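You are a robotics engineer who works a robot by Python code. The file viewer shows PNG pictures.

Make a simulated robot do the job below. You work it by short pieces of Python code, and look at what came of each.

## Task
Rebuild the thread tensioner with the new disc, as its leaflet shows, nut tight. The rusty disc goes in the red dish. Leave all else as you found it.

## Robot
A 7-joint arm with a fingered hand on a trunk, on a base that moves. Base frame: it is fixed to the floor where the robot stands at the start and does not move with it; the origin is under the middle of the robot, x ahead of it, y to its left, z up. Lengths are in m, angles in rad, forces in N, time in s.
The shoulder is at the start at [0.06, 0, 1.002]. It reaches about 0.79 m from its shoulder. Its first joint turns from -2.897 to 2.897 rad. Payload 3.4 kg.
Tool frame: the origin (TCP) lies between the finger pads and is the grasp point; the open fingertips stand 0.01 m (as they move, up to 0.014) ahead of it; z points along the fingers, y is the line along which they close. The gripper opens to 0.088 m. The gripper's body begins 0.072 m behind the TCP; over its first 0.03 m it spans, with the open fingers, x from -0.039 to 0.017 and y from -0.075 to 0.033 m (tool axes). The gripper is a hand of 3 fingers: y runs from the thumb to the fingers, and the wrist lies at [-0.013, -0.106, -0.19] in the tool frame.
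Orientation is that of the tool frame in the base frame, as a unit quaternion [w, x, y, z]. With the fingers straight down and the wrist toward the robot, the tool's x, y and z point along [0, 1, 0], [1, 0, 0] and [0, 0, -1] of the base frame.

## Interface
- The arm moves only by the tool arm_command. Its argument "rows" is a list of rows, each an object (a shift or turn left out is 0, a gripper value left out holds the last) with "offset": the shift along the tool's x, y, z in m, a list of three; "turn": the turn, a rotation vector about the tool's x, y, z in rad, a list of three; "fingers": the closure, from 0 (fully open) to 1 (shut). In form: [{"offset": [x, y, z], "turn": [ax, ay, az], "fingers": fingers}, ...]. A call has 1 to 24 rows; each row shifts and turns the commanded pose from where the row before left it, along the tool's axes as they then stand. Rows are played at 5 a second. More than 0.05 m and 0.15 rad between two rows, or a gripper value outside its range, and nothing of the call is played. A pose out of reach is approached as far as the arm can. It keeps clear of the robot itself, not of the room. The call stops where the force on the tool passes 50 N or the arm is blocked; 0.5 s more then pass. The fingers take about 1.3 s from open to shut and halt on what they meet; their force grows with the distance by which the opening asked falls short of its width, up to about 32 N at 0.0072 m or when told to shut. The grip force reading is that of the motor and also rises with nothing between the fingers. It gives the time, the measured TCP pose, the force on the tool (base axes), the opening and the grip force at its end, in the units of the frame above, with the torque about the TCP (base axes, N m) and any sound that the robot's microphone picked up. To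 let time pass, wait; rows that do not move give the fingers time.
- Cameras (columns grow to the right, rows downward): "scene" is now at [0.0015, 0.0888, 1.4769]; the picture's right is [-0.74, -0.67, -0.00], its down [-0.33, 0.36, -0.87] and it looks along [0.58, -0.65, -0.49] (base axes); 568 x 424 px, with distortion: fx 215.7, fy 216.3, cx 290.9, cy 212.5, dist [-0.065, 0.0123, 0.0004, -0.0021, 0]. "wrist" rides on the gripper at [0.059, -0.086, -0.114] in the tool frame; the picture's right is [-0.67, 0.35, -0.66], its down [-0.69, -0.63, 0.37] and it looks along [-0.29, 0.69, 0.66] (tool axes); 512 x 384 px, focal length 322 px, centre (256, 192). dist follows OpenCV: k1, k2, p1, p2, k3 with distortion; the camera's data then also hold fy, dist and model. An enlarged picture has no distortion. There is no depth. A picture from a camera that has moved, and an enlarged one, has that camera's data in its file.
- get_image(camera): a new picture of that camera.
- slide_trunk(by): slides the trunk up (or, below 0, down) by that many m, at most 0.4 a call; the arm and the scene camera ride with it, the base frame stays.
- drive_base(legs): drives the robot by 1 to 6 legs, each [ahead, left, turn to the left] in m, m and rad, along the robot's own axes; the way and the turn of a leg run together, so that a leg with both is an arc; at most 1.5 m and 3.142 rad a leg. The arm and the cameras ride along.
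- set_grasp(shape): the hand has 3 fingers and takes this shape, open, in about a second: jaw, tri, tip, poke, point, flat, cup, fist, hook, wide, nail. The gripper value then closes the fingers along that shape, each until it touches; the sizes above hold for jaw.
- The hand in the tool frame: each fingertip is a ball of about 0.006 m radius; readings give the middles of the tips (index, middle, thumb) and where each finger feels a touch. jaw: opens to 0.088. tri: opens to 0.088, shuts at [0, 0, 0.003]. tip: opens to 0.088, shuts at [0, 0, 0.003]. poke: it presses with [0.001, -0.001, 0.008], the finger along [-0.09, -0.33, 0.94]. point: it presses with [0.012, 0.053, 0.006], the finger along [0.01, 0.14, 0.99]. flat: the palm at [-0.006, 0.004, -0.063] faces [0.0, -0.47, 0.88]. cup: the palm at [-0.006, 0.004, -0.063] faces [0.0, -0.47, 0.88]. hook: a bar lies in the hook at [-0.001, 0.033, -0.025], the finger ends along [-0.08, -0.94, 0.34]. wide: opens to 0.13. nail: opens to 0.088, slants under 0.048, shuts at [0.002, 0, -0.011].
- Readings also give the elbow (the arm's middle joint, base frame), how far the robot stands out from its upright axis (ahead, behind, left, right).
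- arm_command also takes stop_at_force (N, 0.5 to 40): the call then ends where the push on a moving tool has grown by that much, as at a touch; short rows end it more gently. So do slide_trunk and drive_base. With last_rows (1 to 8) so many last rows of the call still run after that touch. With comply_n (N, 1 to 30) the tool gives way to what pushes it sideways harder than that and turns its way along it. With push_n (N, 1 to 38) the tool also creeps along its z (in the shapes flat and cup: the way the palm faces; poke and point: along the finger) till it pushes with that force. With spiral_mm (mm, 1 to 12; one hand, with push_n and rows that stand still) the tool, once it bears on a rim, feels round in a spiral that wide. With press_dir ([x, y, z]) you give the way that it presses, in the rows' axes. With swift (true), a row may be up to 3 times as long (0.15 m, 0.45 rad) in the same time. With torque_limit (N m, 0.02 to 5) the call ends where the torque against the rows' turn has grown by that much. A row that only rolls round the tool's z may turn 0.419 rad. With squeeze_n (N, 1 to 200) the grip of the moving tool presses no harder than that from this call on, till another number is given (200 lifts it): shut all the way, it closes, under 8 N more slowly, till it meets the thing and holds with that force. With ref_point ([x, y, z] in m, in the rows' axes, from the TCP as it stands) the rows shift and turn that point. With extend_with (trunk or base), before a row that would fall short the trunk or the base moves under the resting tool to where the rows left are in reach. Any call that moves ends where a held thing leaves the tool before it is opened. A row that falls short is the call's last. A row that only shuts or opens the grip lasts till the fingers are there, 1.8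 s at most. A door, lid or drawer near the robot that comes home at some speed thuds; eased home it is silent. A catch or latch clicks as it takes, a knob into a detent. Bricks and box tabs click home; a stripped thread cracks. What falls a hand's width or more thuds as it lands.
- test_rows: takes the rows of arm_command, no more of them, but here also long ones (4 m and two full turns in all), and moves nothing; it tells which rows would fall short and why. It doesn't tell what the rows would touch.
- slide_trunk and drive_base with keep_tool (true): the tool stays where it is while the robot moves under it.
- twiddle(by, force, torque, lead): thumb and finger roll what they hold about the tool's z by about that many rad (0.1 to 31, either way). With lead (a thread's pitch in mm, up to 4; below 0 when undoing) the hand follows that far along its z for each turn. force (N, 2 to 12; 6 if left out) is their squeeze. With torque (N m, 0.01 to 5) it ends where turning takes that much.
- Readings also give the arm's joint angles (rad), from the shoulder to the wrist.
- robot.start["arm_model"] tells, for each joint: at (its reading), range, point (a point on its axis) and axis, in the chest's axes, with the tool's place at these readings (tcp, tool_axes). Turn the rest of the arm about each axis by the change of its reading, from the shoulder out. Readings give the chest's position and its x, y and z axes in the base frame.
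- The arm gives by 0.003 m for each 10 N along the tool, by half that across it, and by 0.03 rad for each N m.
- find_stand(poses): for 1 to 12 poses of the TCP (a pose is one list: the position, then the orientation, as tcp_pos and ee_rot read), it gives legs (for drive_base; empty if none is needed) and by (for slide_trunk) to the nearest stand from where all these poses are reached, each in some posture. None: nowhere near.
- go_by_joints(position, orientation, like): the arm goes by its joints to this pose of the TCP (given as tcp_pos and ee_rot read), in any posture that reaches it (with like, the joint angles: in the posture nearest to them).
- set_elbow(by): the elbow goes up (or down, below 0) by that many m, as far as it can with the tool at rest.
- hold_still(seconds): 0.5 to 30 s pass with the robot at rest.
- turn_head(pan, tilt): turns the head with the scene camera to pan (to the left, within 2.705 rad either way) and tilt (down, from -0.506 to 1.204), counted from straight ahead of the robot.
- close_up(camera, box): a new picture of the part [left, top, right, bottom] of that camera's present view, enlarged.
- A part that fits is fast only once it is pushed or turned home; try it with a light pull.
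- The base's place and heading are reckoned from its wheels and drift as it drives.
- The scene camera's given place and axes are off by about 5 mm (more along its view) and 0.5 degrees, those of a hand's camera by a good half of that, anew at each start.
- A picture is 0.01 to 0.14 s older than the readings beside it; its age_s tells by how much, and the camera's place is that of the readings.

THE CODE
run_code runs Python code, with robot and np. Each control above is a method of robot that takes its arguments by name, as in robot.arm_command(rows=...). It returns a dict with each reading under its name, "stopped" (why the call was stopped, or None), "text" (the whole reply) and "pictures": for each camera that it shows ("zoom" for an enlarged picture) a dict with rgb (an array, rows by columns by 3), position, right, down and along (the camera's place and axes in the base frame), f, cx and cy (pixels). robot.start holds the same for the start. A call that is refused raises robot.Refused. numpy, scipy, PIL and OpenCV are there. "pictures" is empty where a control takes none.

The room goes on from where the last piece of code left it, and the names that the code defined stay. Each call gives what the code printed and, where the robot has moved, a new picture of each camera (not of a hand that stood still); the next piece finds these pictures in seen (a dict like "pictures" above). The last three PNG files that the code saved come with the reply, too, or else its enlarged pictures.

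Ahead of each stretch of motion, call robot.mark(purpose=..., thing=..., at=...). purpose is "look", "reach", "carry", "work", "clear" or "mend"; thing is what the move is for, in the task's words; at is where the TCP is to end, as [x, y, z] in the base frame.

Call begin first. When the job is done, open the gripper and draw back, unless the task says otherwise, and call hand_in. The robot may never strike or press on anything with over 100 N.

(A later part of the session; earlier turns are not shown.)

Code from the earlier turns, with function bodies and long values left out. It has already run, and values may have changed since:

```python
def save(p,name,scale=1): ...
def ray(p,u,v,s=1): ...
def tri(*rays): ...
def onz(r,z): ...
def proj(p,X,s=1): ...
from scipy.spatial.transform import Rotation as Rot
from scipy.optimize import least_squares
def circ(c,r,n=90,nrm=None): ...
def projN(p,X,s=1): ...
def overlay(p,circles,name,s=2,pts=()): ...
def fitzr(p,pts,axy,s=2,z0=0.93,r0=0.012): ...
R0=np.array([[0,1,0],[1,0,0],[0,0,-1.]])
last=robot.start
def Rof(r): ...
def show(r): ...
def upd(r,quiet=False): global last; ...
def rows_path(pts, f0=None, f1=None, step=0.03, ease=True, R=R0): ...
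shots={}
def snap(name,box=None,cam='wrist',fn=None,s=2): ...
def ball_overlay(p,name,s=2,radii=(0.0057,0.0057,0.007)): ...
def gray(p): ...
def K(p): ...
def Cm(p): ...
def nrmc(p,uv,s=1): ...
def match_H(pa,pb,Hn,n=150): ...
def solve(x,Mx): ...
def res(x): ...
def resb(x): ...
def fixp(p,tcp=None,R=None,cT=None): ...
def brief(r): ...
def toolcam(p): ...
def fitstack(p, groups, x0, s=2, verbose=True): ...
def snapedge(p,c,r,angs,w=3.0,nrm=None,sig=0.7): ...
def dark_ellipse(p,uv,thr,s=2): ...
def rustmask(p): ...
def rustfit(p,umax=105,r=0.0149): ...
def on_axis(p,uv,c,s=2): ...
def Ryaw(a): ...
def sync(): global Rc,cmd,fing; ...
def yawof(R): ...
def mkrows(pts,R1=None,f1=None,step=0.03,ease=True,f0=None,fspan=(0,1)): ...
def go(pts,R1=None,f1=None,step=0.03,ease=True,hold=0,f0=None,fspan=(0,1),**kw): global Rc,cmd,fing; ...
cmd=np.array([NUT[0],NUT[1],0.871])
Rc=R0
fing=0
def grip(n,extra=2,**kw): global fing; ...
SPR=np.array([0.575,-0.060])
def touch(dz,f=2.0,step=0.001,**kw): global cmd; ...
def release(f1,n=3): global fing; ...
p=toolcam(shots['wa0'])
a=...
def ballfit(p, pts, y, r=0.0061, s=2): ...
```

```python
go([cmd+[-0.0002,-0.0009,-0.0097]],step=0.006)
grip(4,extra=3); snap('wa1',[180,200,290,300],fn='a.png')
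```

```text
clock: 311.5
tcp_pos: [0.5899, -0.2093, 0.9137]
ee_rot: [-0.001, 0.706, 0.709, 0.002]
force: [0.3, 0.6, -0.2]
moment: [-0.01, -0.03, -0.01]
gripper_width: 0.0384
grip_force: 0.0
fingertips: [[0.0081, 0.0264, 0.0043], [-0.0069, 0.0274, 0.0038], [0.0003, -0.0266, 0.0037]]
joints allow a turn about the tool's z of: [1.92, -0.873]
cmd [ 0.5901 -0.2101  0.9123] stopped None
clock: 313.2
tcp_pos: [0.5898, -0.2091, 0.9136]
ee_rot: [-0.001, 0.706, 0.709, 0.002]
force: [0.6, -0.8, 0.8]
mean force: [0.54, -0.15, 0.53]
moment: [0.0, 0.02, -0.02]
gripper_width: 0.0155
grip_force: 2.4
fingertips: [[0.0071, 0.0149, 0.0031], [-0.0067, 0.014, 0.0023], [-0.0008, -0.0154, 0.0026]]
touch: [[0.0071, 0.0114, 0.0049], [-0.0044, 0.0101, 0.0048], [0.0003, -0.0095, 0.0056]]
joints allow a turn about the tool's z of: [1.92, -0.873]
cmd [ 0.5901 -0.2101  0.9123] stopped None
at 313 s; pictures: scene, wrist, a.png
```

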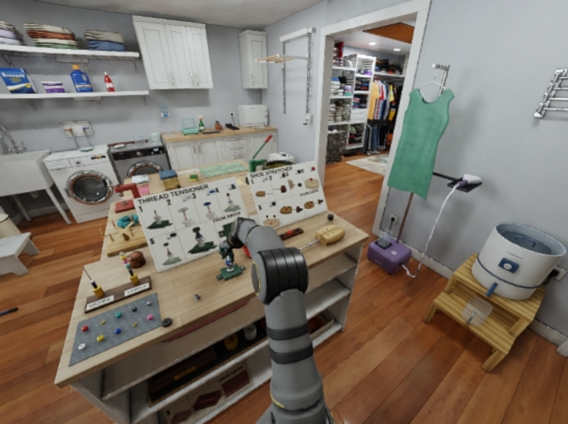

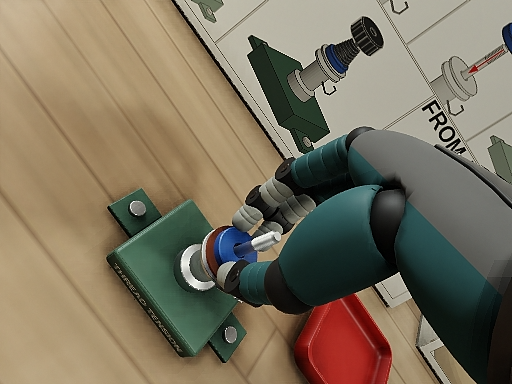

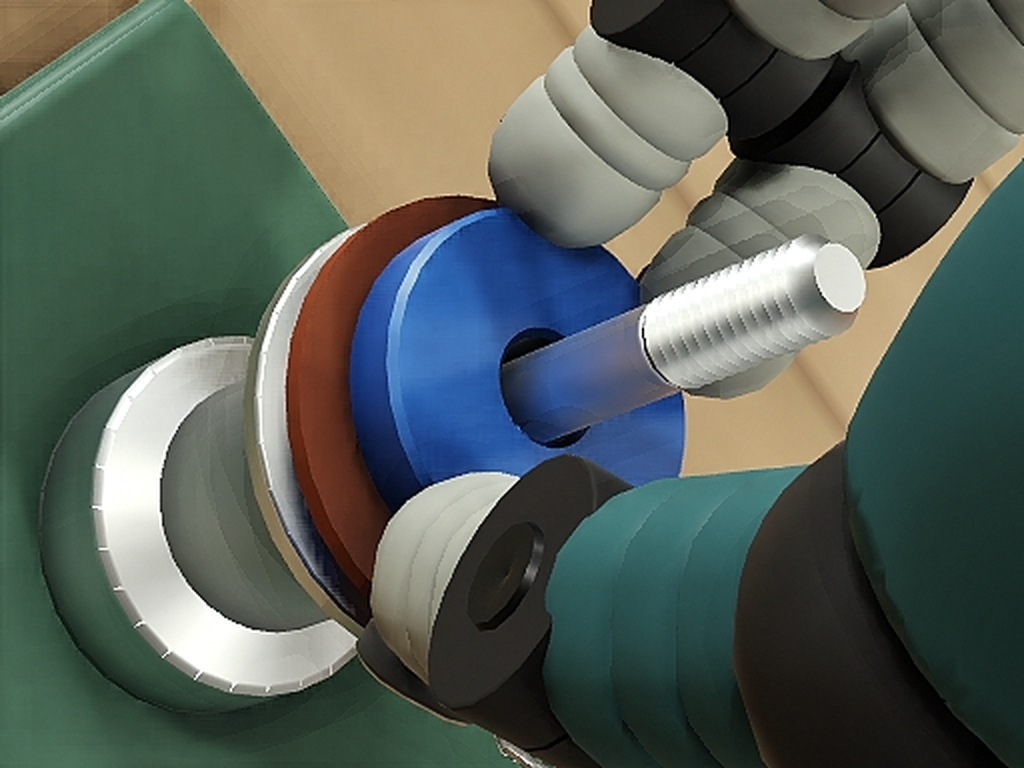

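```python
WAS=np.array([0.565,-0.112])
robot.mark(purpose='carry',thing='blue washer',at=[WAS[0],WAS[1],0.860])
go([cmd+[0,0,0.041]],step=0.006)
snap('wa2',[180,200,290,300],fn='a.png')
```

```text
clock: 314.5
tcp_pos: [0.5894, -0.2105, 0.9215]
ee_rot: [-0.001, 0.706, 0.709, 0.002]
force: [0.3, 0.1, 0.6]
moment: [0.04, -0.02, 0.0]
gripper_width: 0.0044
grip_force: 0.0
fingertips: [[0.0071, 0.0076, 0.0045], [-0.0067, 0.0095, 0.0042], [0.0004, -0.0096, 0.0017]]
joints allow a turn about the tool's z of: [1.745, -0.873]
stopped in row 5: the held thing left the tool; the commanded pose is now the measured one
cmd [ 0.5894 -0.2105  0.9215] stopped stopped in row 5: the held thing left the tool; the commanded pose is now the measured one
at 314 s; pictures: scene, wrist, a.png
```

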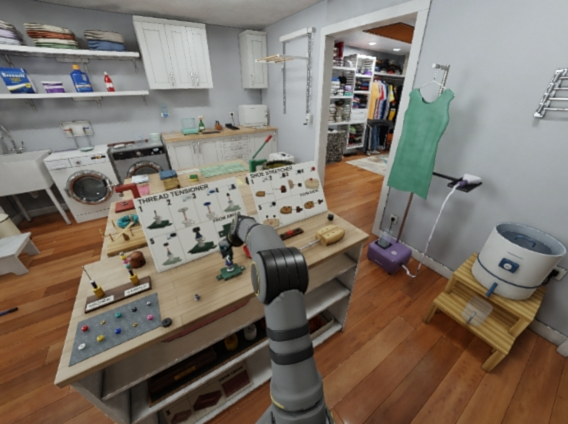

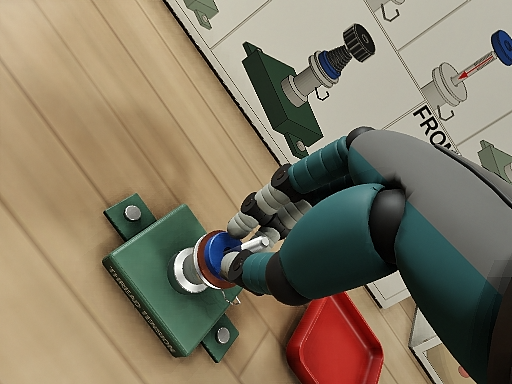

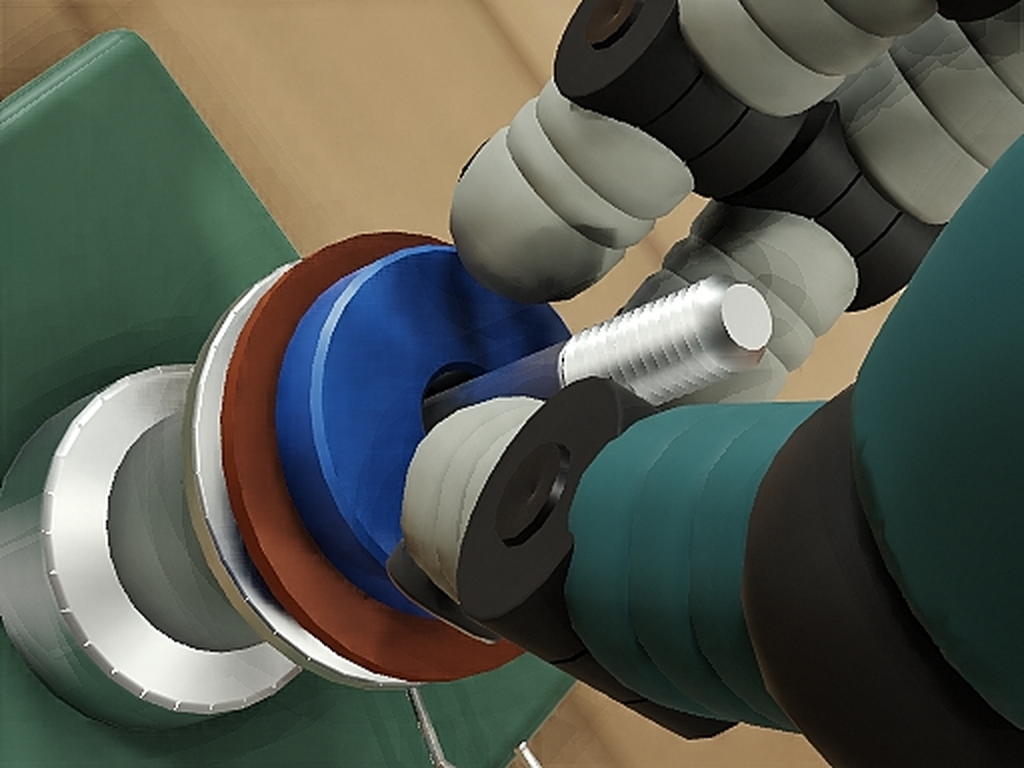

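```python
robot.mark(purpose='mend',thing='blue washer',at=[0.5901,-0.2101,0.95])
cmd=np.array([0.5901,-0.2101,0.9208]); Rc=R0
go([cmd+[0,0,0.030]],f0=0.8,f1=0.5,step=0.015)
r=upd(robot.set_grasp(shape='nail'),True); brief(r); fing=0
go([cmd+[0,0,-0.025]],f1=0.6,step=0.005,hold=2)
snap('nl0',[180,190,310,310],fn='a.png')
snap('nl0s',[212,228,252,272],cam='scene',fn='b.png')
```

```text
clock: 315.7
tcp_pos: [0.5891, -0.2087, 0.9507]
ee_rot: [-0.001, 0.706, 0.709, 0.002]
force: [-0.7, -0.5, 0.4]
moment: [-0.01, -0.01, -0.01]
gripper_width: 0.0408
grip_force: 0.0
fingertips: [[0.007, 0.0262, 0.0038], [-0.0069, 0.0286, 0.004], [0.0005, -0.0282, 0.0029]]
joints allow a turn about the tool's z of: [1.745, -0.698]
cmd [ 0.5901 -0.2101  0.9508] stopped None
clock: 316.6
tcp_pos: [0.5891, -0.2087, 0.9506]
ee_rot: [-0.001, 0.706, 0.709, 0.002]
force: [-0.2, 0.7, -1.3]
moment: [-0.03, 0.01, 0.0]
gripper_width: 0.081
grip_force: 0.0
fingertips: [[0.0003, 0.0484, 0.0024], [-0.0076, -0.0023, -0.0355], [-0.0001, -0.0492, 0.0004]]
cmd [ 0.5901 -0.2101  0.9508] stopped None
clock: 319.3
tcp_pos: [0.5899, -0.2078, 0.9278]
ee_rot: [-0.001, 0.706, 0.709, 0.002]
force: [0.6, 0.0, 0.7]
mean force: [-0.06, -0.48, 0.16]
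moment: [0.02, -0.03, 0.0]
gripper_width: 0.0361
grip_force: 0.1
fingertips: [[0.0012, 0.0214, -0.0107], [-0.0077, -0.0028, -0.0406], [-0.0005, -0.025, -0.0124]]
joints allow a turn about the tool's z of: [1.745, -0.873]
cmd [ 0.5901 -0.2101  0.9258] stopped None
at 319 s; pictures: scene, wrist, a.png, b.png
```

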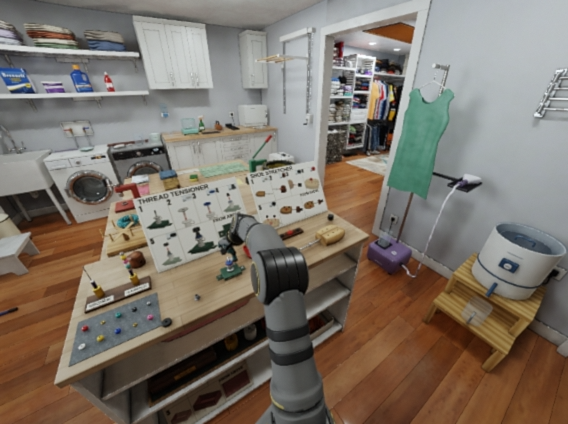

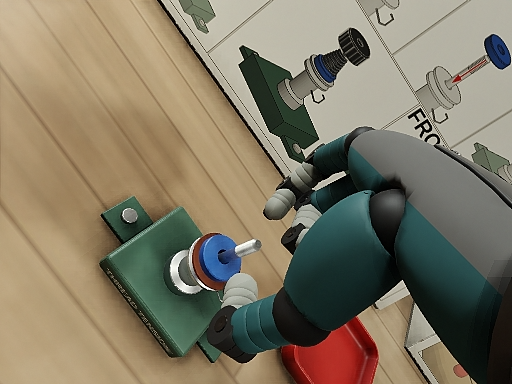

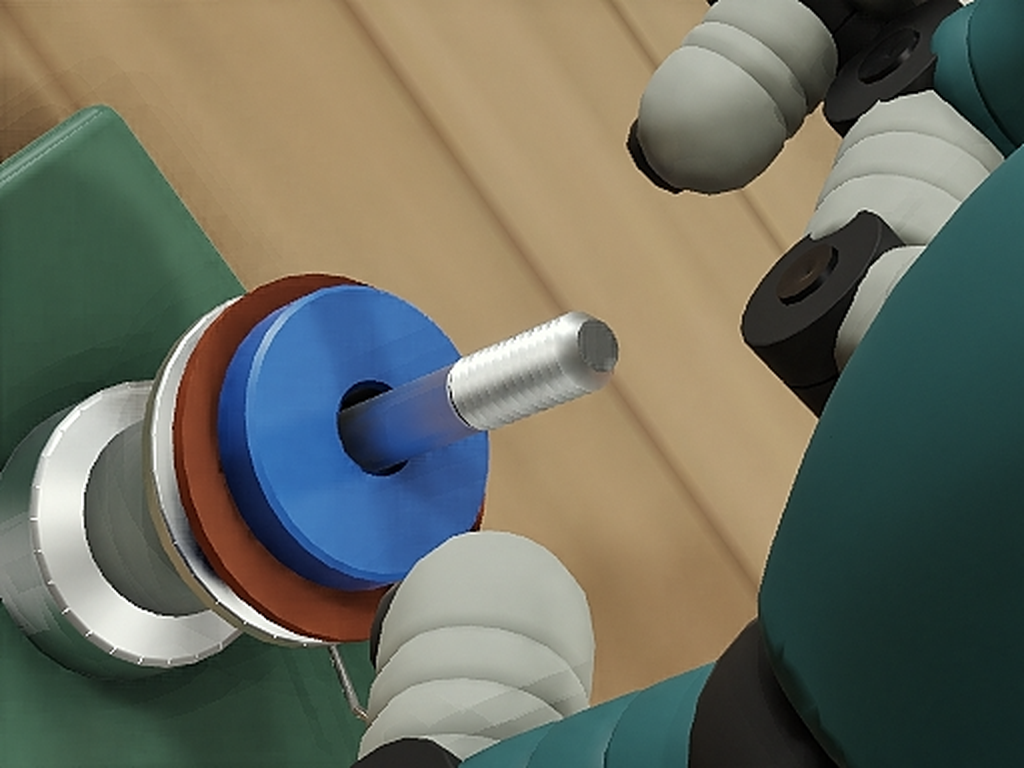

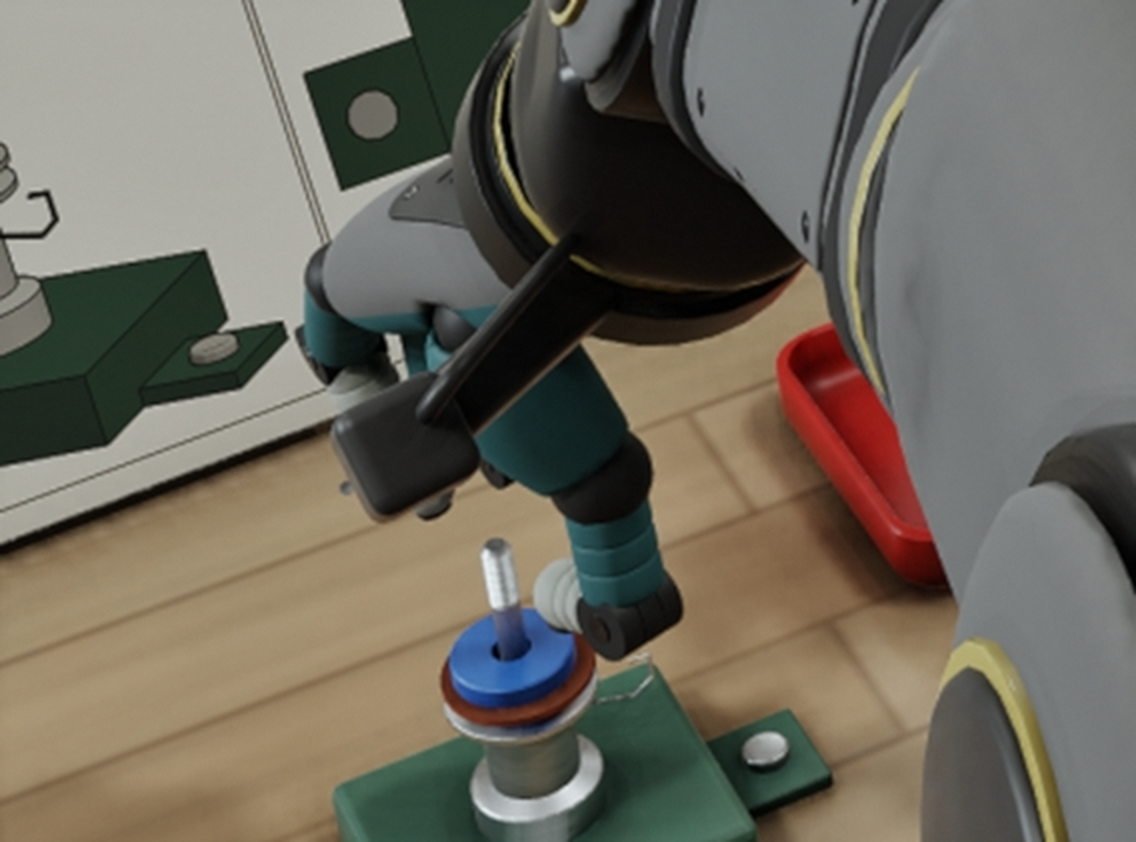

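```python
snap('nl1',[250,170,335,255],fn='a.png')
snap('nl2',[195,265,280,365],fn='b.png')
p=toolcam(shots['nl0'])
a=fitstack(p,[(0,0,[(598,345)]),(-0.0318,0.0148,[(318,274),(245,298),(197,360),(182,450),(205,540),(265,610),(340,637)])],[0,0,0.015]); print(a,a+cmd)
def onplane(r,axis,val):
    o,d=r; return o+d*(val-o[axis])/d[axis]
print('idx ball',ballfit(p,[(640,110),(648,155),(675,185),(715,194),(760,178),(783,145)],0.0214))
print('thumb ball',ballfit(p,[(385,620),(405,575),(450,540),(490,531),(545,547),(580,590),(594,650)],-0.025,r=0.0066))
print('mid DIP hub',onplane(ray(p,808,270,2),1,-0.0005))
```

```text
fit [-0.0008  0.0002  0.0103] rms mm 0.154
[-0.0008  0.0002  0.0103] [ 0.5893 -0.2099  0.9361]
idx ball (array([ 0.0214, -0.006 ,  0.0039]), np.float64(27.508100629565597))
thumb ball (array([-0.025 , -0.0006,  0.0118]), np.float64(0.5846684392714163))
mid DIP hub [ 0.     -0.0005  0.0297]
at 319 s; pictures: a.png, b.png
```

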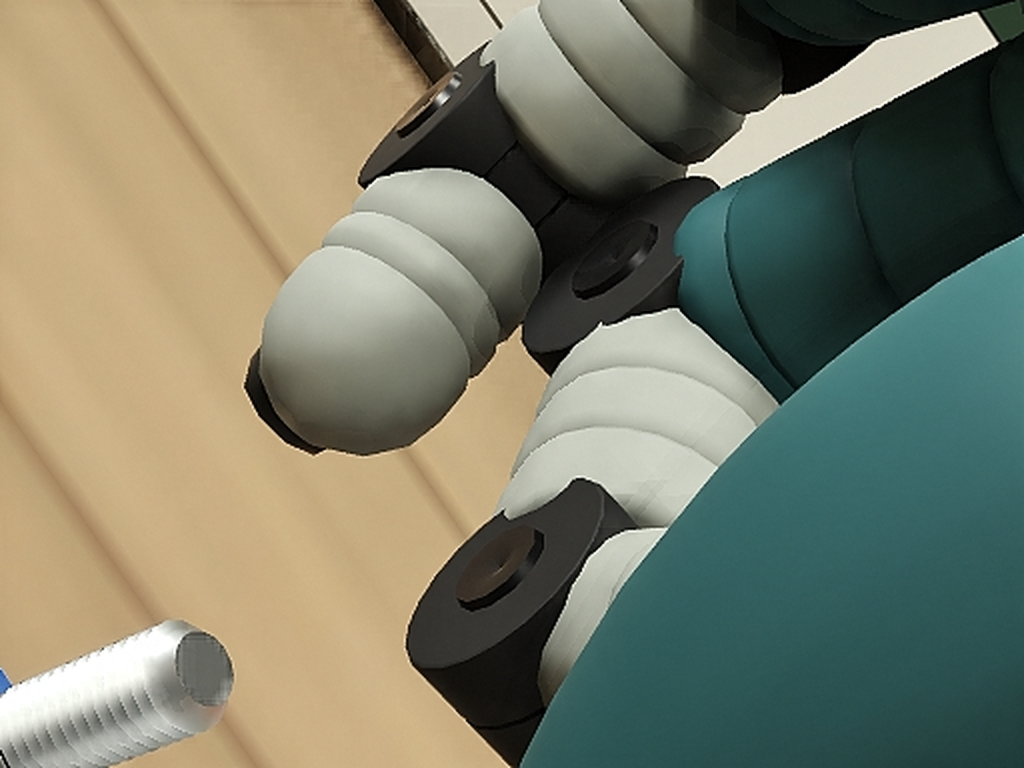

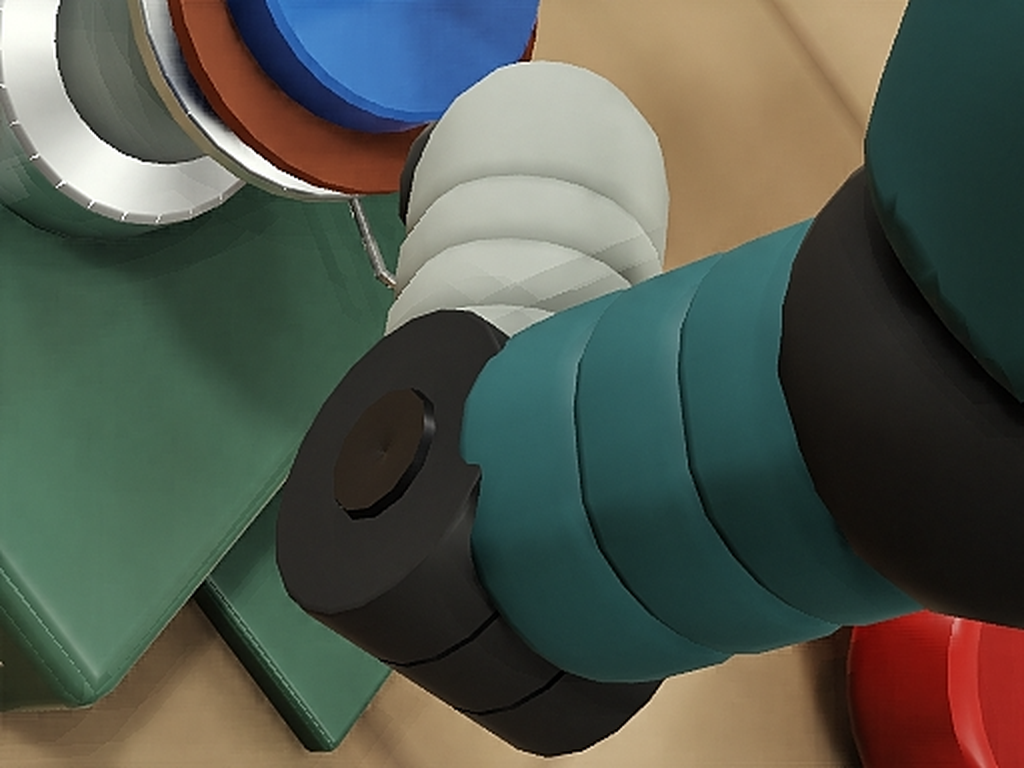

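```python
p=toolcam(shots['wa1'])
a1=fitstack(p,[(0,0,[(840,278)]),(-0.0318,0.0148,[(460,196),(380,215),(320,290),(298,390),(318,500),(370,575)])],[0,0,0.02]); print('failed grip',a1)
robot.mark(purpose='mend',thing='blue washer',at=[0.5893,-0.2094,0.912])
r=upd(robot.set_grasp(shape='tri'),True); brief(r); fing=0
go([cmd+[-0.0008,0.0006,-(a1[2]+0.0015-a[2])]],f1=0.58,step=0.003,hold=1)
snap('wa3',[180,200,290,300],fn='a.png')
```

```text
fit [-0.0007  0.0005  0.0229] rms mm 0.131
failed grip [-0.0007  0.0005  0.0229]
clock: 320.2
tcp_pos: [0.5899, -0.2078, 0.9279]
ee_rot: [-0.001, 0.706, 0.709, 0.002]
force: [-1.1, -0.4, -0.7]
moment: [0.0, -0.03, 0.04]
gripper_width: 0.0792
grip_force: 0.1
fingertips: [[0.0066, 0.0492, 0.0018], [-0.0085, 0.0423, 0.0037], [0.0013, -0.0488, 0.0014]]
cmd [ 0.5901 -0.2101  0.9258] stopped None
clock: 322.5
tcp_pos: [0.5892, -0.2087, 0.9123]
ee_rot: [-0.001, 0.706, 0.709, 0.002]
force: [0.5, -0.1, -0.3]
moment: [-0.01, -0.03, 0.0]
gripper_width: 0.0367
grip_force: 0.2
fingertips: [[0.0069, 0.0227, 0.0039], [-0.0078, 0.0241, 0.0022], [-0.0003, -0.0257, 0.0017]]
joints allow a turn about the tool's z of: [1.92, -0.873]
cmd [ 0.5893 -0.2095  0.9116] stopped None
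at 323 s; pictures: scene, wrist, a.png
```

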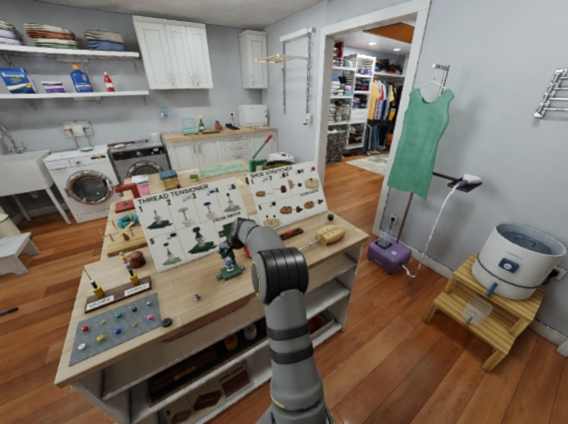

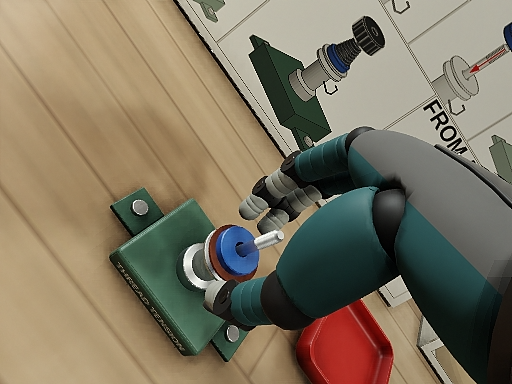

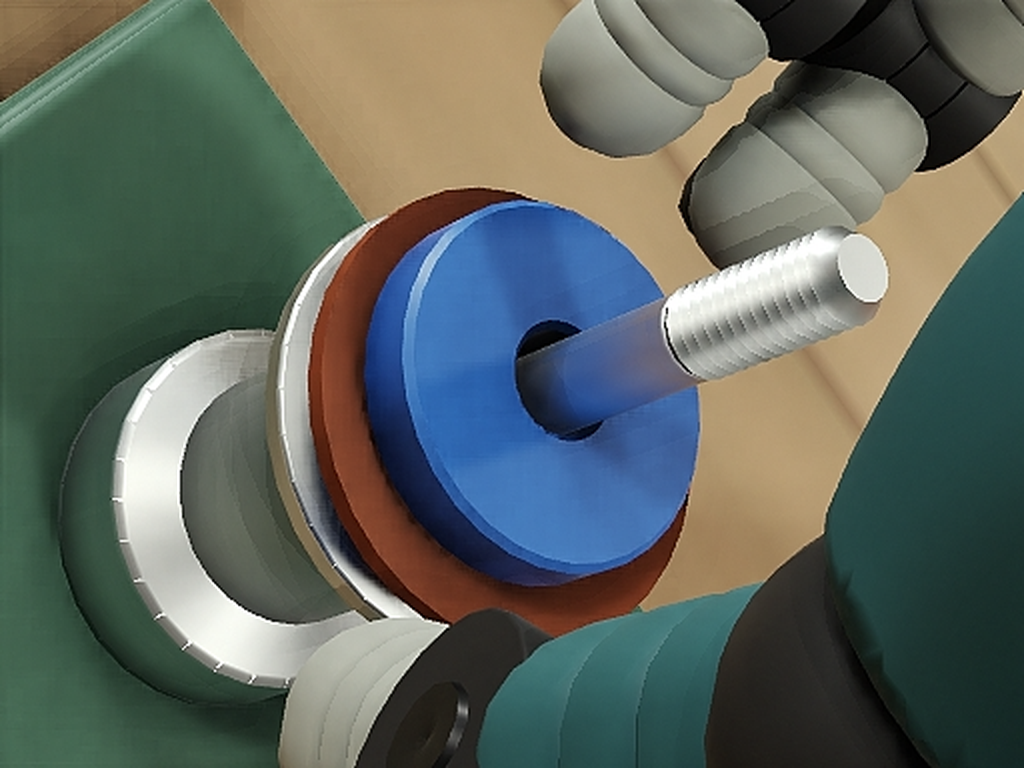

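```python
p=toolcam(shots['wa3'])
a=fitstack(p,[(0,0,[(864,268)]),(-0.0318,0.0148,[(480,187),(400,208),(342,285),(321,385),(343,495),(400,580),(688,510),(660,580)])],[0,0,0.02]); print(a)
print('blue top out',fitzr(p,[(440,232),(402,330),(420,450),(480,540),(560,573),(640,552)],a,z0=-.01))
grip(3.5,extra=5); snap('wa4',[180,200,290,300],fn='a.png')
```

```text
fit [-0.0003  0.      0.0244] rms mm 0.115
[-0.0003  0.      0.0244]
blue top out (array([-0.0036,  0.0116]), np.float64(0.0010127592576735754))
clock: 324.7
tcp_pos: [0.5906, -0.2093, 0.9118]
ee_rot: [0.0, 0.706, 0.709, 0.003]
force: [2.2, -0.7, 0.5]
mean force: [1.6, 0.17, 0.62]
moment: [-0.02, -0.06, 0.0]
gripper_width: 0.0169
grip_force: 3.1
fingertips: [[0.0063, 0.0135, 0.0043], [-0.0068, 0.0159, 0.005], [-0.0003, -0.0167, 0.002]]
touch: [[0.0051, 0.0084, 0.0048], [-0.0034, 0.0146, 0.0091], [-0.0017, -0.0118, 0.0056]]
joints allow a turn about the tool's z of: [1.92, -0.873]
cmd [ 0.5893 -0.2095  0.9116] stopped None
at 325 s; pictures: scene, wrist, a.png
```

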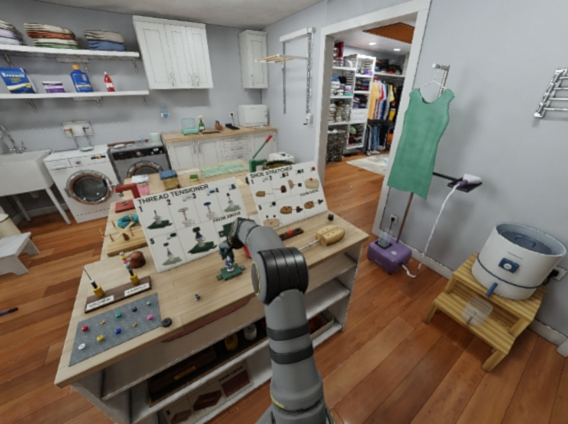

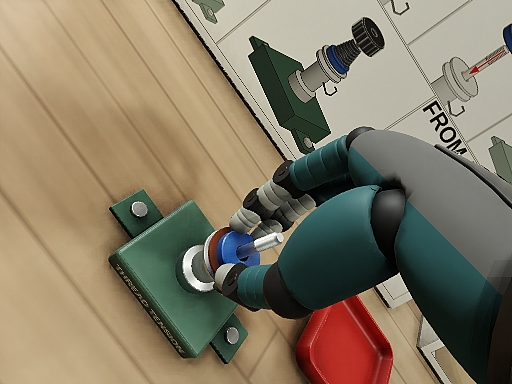

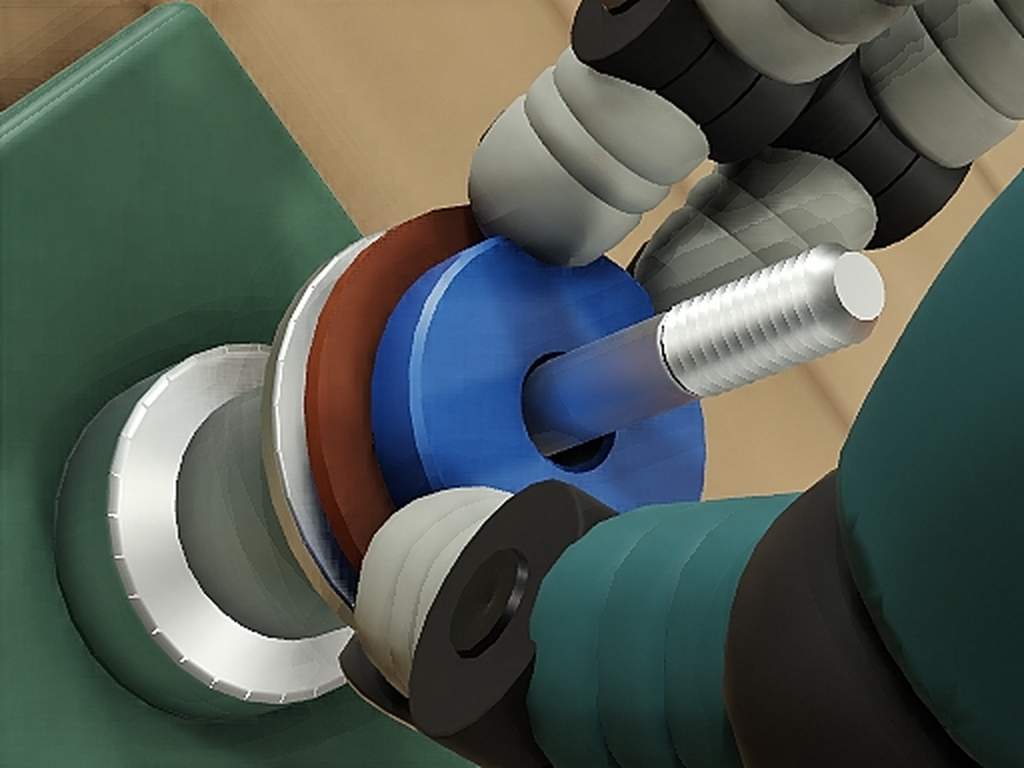

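```python
robot.mark(purpose='carry',thing='blue washer',at=[WAS[0],WAS[1],0.860])
go([cmd+[0,0,0.012]],step=0.0015,hold=2)
snap('wa5',[180,200,290,300],fn='a.png')
```

```text
clock: 326.5
tcp_pos: [0.5901, -0.209, 0.9174]
ee_rot: [-0.001, 0.706, 0.709, 0.002]
force: [1.1, 1.1, 1.0]
moment: [0.01, -0.05, 0.02]
gripper_width: 0.0134
grip_force: 2.7
fingertips: [[0.0072, 0.0094, 0.0036], [-0.0077, 0.0123, 0.0028], [0.0003, -0.0115, 0.0014]]
touch: [[0.0034, 0.0099, 0.0104], -, -]
joints allow a turn about the tool's z of: [1.92, -0.873]
stopped in row 7: the held thing left the tool; the commanded pose is now the measured one
cmd [ 0.5901 -0.209   0.9174] stopped stopped in row 7: the held thing left the tool; the commanded pose is now the measured one
at 327 s; pictures: scene, wrist, a.png
```

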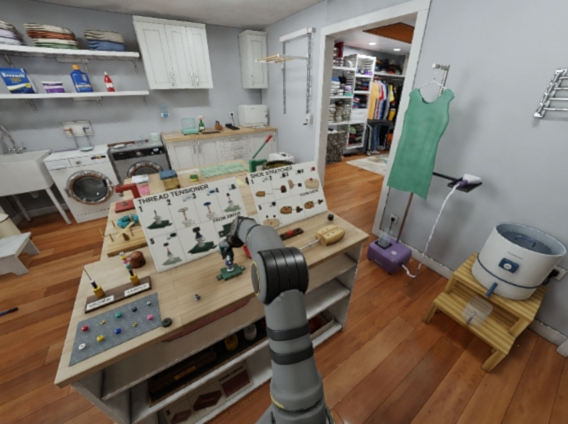

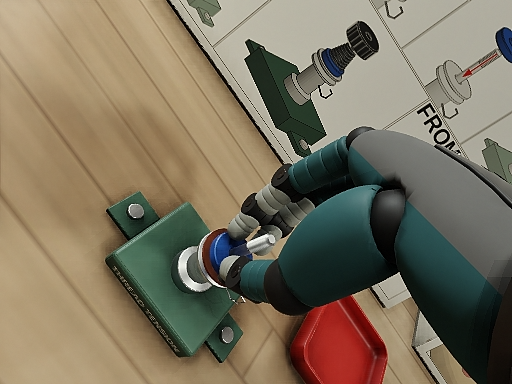

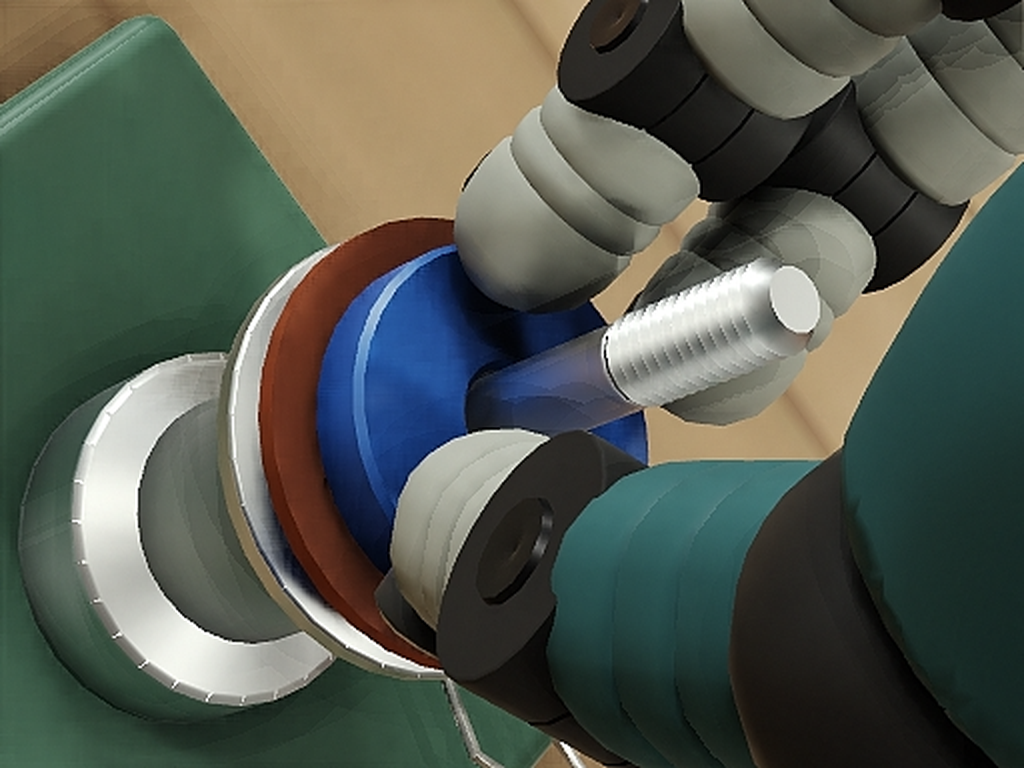

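```python
def ball_tool(k,pts,xfix,r=None,s=2):
    p=fixp(shots[k],tcp=[0,0,0],R=np.eye(3))
    ds=np.array([ray(p,u,v,s)[1] for u,v in pts]); o=p['position']
    f=lambda x:np.r_[(np.linalg.norm(np.cross(np.array([xfix,x[0],x[1]])-o,ds),axis=1)-x[2])/1e-4,(x[2]-(r or 0.006))/(1e-5 if r else 1e-2)]
    d=ds.mean(0); c0=o+d*(xfix-o[0])/d[0]
    q=least_squares(f,[c0[1],c0[2],0.006],x_scale=.001,bounds=([-.06,-.03,.004],[.06,.02,.009])) if False else None
    best=None
    for y0 in(-.025,-.012,.012,.025):
      for z0 in(-.012,.003):
        q=least_squares(f,[y0,z0,0.006],x_scale=.001)
        if best is None or q.cost<best.cost: best=q
    return best.x,np.std(best.fun).round(2),shots[k]['tips']
print('wa3 idx',ball_tool('wa3',[(541,80),(548,112),(575,143),(620,157),(665,147),(695,125)],0.007))
print('wa1 idx',ball_tool('wa1',[(500,122),(489,165),(497,200),(580,247),(625,237),(655,208)],0.007))
print('wa4 idx',ball_tool('wa4',[(481,145),(469,185),(478,220),(570,267),(603,254),(632,228)],0.007))
print('wa1 th',ball_tool('wa1',[(371,590),(378,540),(405,498),(445,477),(490,472)],0.0,r=0.0066))
print('wa4 th',ball_tool('wa4',[(356,605),(362,555),(390,513),(430,492),(475,487)],0.0,r=0.0066))
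print('t5 th',ball_tool('t5',[(411,640),(420,590),(448,550),(485,530),(530,525)],0.0,r=0.0066))
print('nl0 th',ball_tool('nl0',[(385,620),(405,575),(450,540),(490,531),(545,547),(580,590),(594,650)],0.0))
print('nl1 idx',ball_tool('nl1',[(272,300),(262,350),(275,405),(315,445),(365,455),(415,441),(455,405),(468,365)],0.0005))
p=fixp(shots['nl1'],tcp=[0,0,0],R=np.eye(3))
for uv in[(246,388),(318,454),(282,421)]: print([onplane(ray(p,*uv,2),0,x) for x in(0.0035,0.0005,-0.0025)])
```

```text
wa3 idx (array([0.0224, 0.002 , 0.0059]), np.float64(0.72), array([[ 0.0069,  0.0227,  0.0039],
       [-0.0078,  0.0241,  0.0022],
       [-0.0003, -0.0257,  0.0017]]))
wa1 idx (array([0.0136, 0.0018, 0.0058]), np.float64(0.89), array([[ 0.0071,  0.0149,  0.0031],
       [-0.0067,  0.014 ,  0.0023],
       [-0.0008, -0.0154,  0.0026]]))
wa4 idx (array([0.0121, 0.0032, 0.0056]), np.float64(0.81), array([[ 0.0063,  0.0135,  0.0043],
       [-0.0068,  0.0159,  0.005 ],
       [-0.0003, -0.0167,  0.002 ]]))
wa1 th (array([-0.0157,  0.0005,  0.0066]), np.float64(1.17), array([[ 0.0071,  0.0149,  0.0031],
       [-0.0067,  0.014 ,  0.0023],
       [-0.0008, -0.0154,  0.0026]]))
wa4 th (array([-0.0166,  0.0014,  0.0066]), np.float64(1.24), array([[ 0.0063,  0.0135,  0.0043],
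       [-0.0068,  0.0159,  0.005 ],
       [-0.0003, -0.0167,  0.002 ]]))
t5 th (array([-0.0194,  0.0013,  0.0066]), np.float64(1.15), array([[-0.0001,  0.016 ,  0.0037],
       [-0.0073, -0.0024, -0.0498],
       [-0.0002, -0.0185,  0.0017]]))
nl0 th (array([-0.0254, -0.0126,  0.0065]), np.float64(0.49), array([[ 0.0012,  0.0214, -0.0107],
       [-0.0077, -0.0028, -0.0406],
       [-0.0005, -0.025 , -0.0124]]))
nl1 idx (array([ 0.0226, -0.0115,  0.0058]), np.float64(0.62), array([[ 0.0012,  0.0214, -0.0107],
       [-0.0077, -0.0028, -0.0406],
       [-0.0005, -0.025 , -0.0124]]))
[array([ 0.0035,  0.0189, -0.0066]), array([ 0.0005,  0.0247, -0.0007]), array([-0.0025,  0.0304,  0.0052])]
[array([ 0.0035,  0.0091, -0.017 ]), array([ 0.0005,  0.0143, -0.0117]), array([-0.0025,  0.0195, -0.0064])]
[array([ 0.0035,  0.0138, -0.012 ]), array([ 0.0005,  0.0192, -0.0064]), array([-0.0025,  0.0247, -0.0008])]
at 327 s; pictures: none, as the robot has not moved
```

```python
p=toolcam(shots['wa5'])
a=fitstack(p,[(0,0,[(795,298)]),(-0.0318,0.0148,[(425,218),(345,240),(290,315),(271,415),(292,520),(350,605),(420,655)])],[0,0,0.02]); print(a)
robot.mark(purpose='mend',thing='blue washer',at=[0.5895,-0.2095,0.910])
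Rc=Rof(last); RT=Rot.from_euler('y',-2.3,degrees=True).as_matrix()@R0
cmd=np.array([0.5903,-0.2101,0.9353])-a
print(cmd)
r=upd(robot.arm_command(rows=[{'fingers':0.63}]),True); fing=0.63
go([[0.5903,-0.2098,0.9353-0.0230]],R1=RT,step=0.003)
grip(1,extra=4); snap('wa6',[180,200,290,300],fn='a.png')
```

```text
fit [-0.0003 -0.0002  0.0186] rms mm 0.133
[-0.0003 -0.0002  0.0186]
[ 0.5906 -0.2099  0.9167]
clock: 329.0
tcp_pos: [0.5903, -0.2077, 0.9119]
ee_rot: [0.015, 0.706, 0.708, 0.014]
force: [0.5, -1.0, 0.4]
moment: [-0.04, -0.02, 0.0]
gripper_width: 0.0309
grip_force: 0.0
fingertips: [[0.0073, 0.0218, 0.0031], [-0.0079, 0.0219, 0.004], [0.0, -0.0233, 0.0029]]
joints allow a turn about the tool's z of: [1.92, -0.873]
cmd [ 0.5903 -0.2098  0.9123] stopped None
clock: 330.5
tcp_pos: [0.5903, -0.2077, 0.9122]
ee_rot: [0.016, 0.706, 0.708, 0.013]
force: [-0.3, 0.2, 0.9]
mean force: [0.07, -0.12, 0.85]
moment: [-0.01, -0.01, -0.01]
gripper_width: 0.0167
grip_force: 1.2
fingertips: [[0.0078, 0.0154, 0.0033], [-0.0067, 0.0148, 0.0042], [0.0009, -0.0153, 0.0028]]
touch: [-, [-0.0069, 0.0113, 0.0059], [-0.0009, -0.0102, 0.0055]]
joints allow a turn about the tool's z of: [1.92, -0.873]
cmd [ 0.5903 -0.2098  0.9123] stopped None
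at 331 s; pictures: scene, wrist, a.png
```

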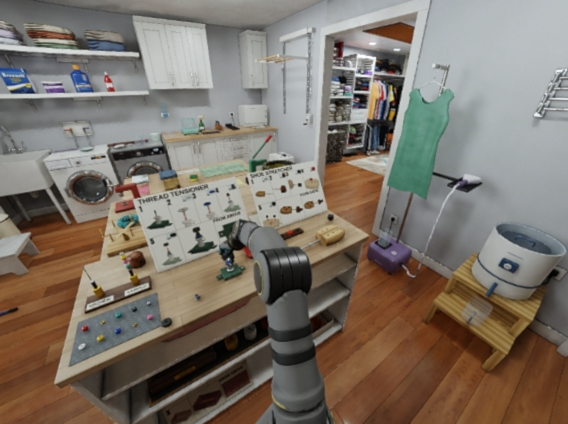

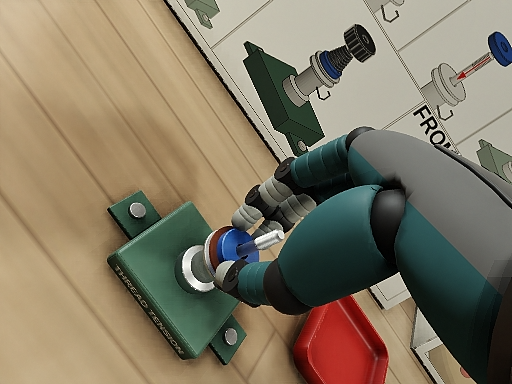

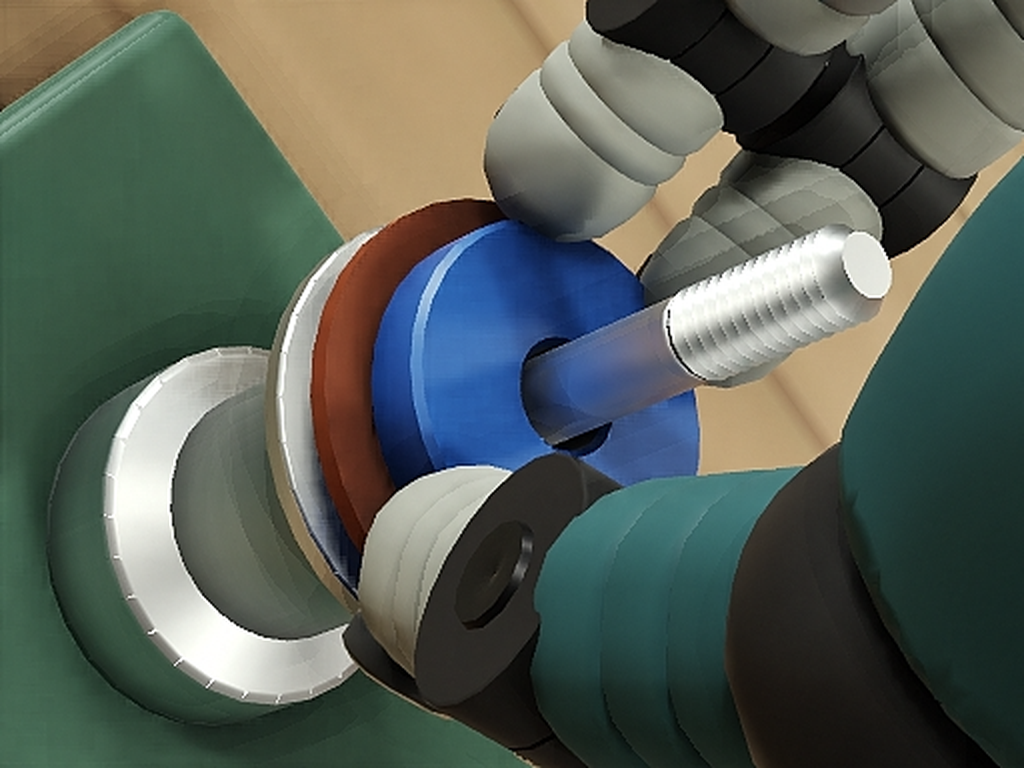

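```python
p=toolcam(shots['wa6'])
a=fitstack(p,[(0,0,[(866,264)]),(-0.0318,0.0148,[(465,199),(392,220),(338,295),(322,390),(340,490)])],[0,0,0.02]); print(a)
def fitcirc(p,pts,r,x0,s=2,zfix=None):
    rs=[ray(p,u,v,s) for u,v in pts]
    f=lambda x:np.r_[[(np.linalg.norm(onz(q,x[2])[:2]-x[:2])-r)/1e-4 for q in rs],0 if zfix is None else (x[2]-zfix)/1e-5]
    o=least_squares(f,x0,x_scale=.001); return o.x,np.std(o.fun).round(2)
print('washer',fitcirc(p,[(450,243),(425,280),(410,345),(415,420),(435,468),(700,440),(697,400),(640,287)],0.012,[0,0,-.004],zfix=a[2]-0.0274))
R=shots['wa6']['R']
for nm,pts,x,r in[('idx',[(497,115),(484,155),(492,195),(520,225),(575,241),(615,230),(648,203)],0.0072,0.0058),('th',[(359,590),(366,535),(395,490),(435,470),(480,465)],0.0002,0.0066)]:
    b=ball_tool('wa6',pts,x,r)[0]; print(nm,b,R@[x,b[0],b[1]])
print([R@t for t in shots['wa6']['tips']])
```

```text
fit [ 0.0004 -0.0006  0.0231] rms mm 0.129
[ 0.0004 -0.0006  0.0231]
washer (array([ 0.0007, -0.0009, -0.0043]), np.float64(1.84))
idx [0.0144 0.0027 0.0058] [ 0.0145  0.0072 -0.0021]
th [-0.015   0.002   0.0066] [-0.0149  0.0001 -0.0026]
[array([ 0.0155,  0.0078, -0.0027]), array([ 0.015 , -0.0067, -0.0036]), array([-0.0152,  0.0008, -0.0034])]
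at 331 s; pictures: none, as the robot has not moved
```

```python
r=upd(robot.arm_command(rows=[{'fingers':0.745}],squeeze_n=6),True); fing=0.745; brief(r)
go([cmd+[0.0003,-0.0004,-0.003]],step=0.001,hold=2)
snap('wa7',[180,200,290,300],fn='a.png')
```

```text
clock: 331.8
tcp_pos: [0.5904, -0.2077, 0.9117]
ee_rot: [0.016, 0.706, 0.708, 0.013]
force: [0.2, -0.6, -0.7]
mean force: [-0.23, -0.04, 0.7]
moment: [-0.02, -0.06, 0.0]
gripper_width: 0.0204
grip_force: 0.0
fingertips: [[0.008, 0.0177, 0.0025], [-0.0067, 0.017, 0.004], [-0.0001, -0.0163, 0.0028]]
joints allow a turn about the tool's z of: [1.92, -0.873]
cmd [ 0.5903 -0.2098  0.9123] stopped None
clock: 333.6
tcp_pos: [0.5894, -0.2087, 0.9094]
ee_rot: [0.016, 0.706, 0.708, 0.013]
force: [0.3, 0.5, 1.5]
mean force: [0.12, -0.05, 2.13]
moment: [0.01, -0.03, -0.04]
gripper_width: 0.0241
grip_force: 4.2
fingertips: [[0.008, 0.0153, 0.0043], [-0.0075, 0.0172, 0.0028], [-0.0006, -0.0172, 0.0016]]
touch: [[0.0065, 0.0128, 0.0067], [-0.0067, 0.014, 0.0073], [-0.001, -0.0141, 0.006]]
joints allow a turn about the tool's z of: [1.92, -0.873]
cmd [ 0.5906 -0.2102  0.9093] stopped None
at 334 s; pictures: scene, wrist, a.png
```

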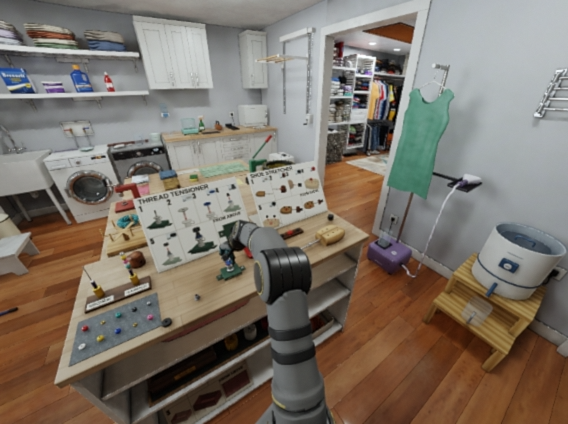

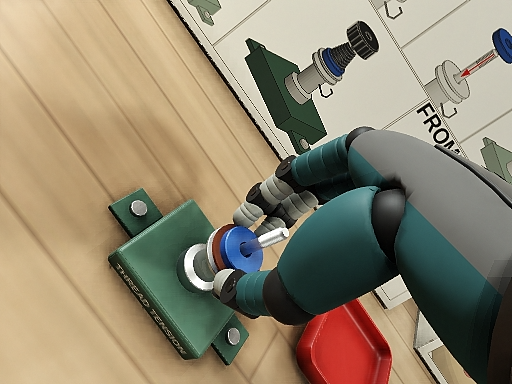

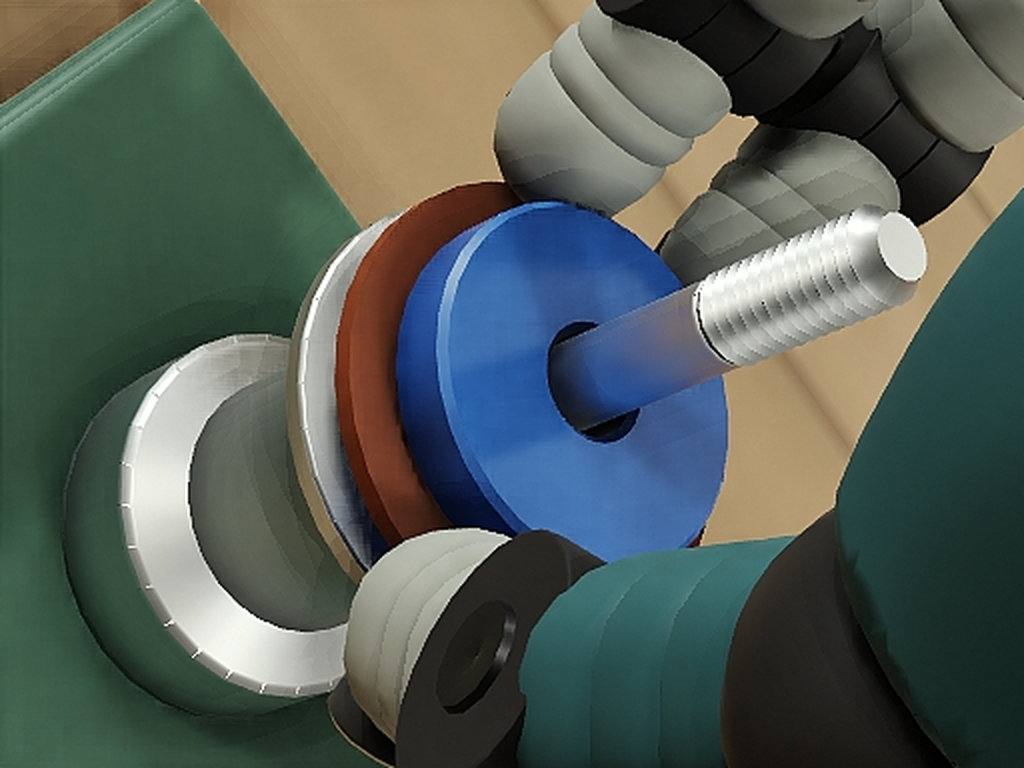

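```python
grip(8,extra=6); snap('wa8',[180,200,290,300],fn='a.png')
```

```text
clock: 335.2
tcp_pos: [0.5893, -0.2084, 0.9105]
ee_rot: [0.016, 0.706, 0.708, 0.013]
force: [1.6, 0.8, 3.7]
mean force: [0.72, 0.37, 2.82]
moment: [0.0, 0.01, 0.02]
gripper_width: 0.0209
grip_force: 8.0
fingertips: [[0.0071, 0.0138, 0.0028], [-0.0069, 0.0158, 0.0034], [0.0004, -0.014, 0.0005]]
touch: [[0.0051, 0.0114, 0.0033], [-0.0049, 0.0137, 0.0072], [-0.0005, -0.013, 0.0031]]
joints allow a turn about the tool's z of: [1.92, -0.873]
cmd [ 0.5906 -0.2102  0.9093] stopped None
at 335 s; pictures: scene, wrist, a.png
```

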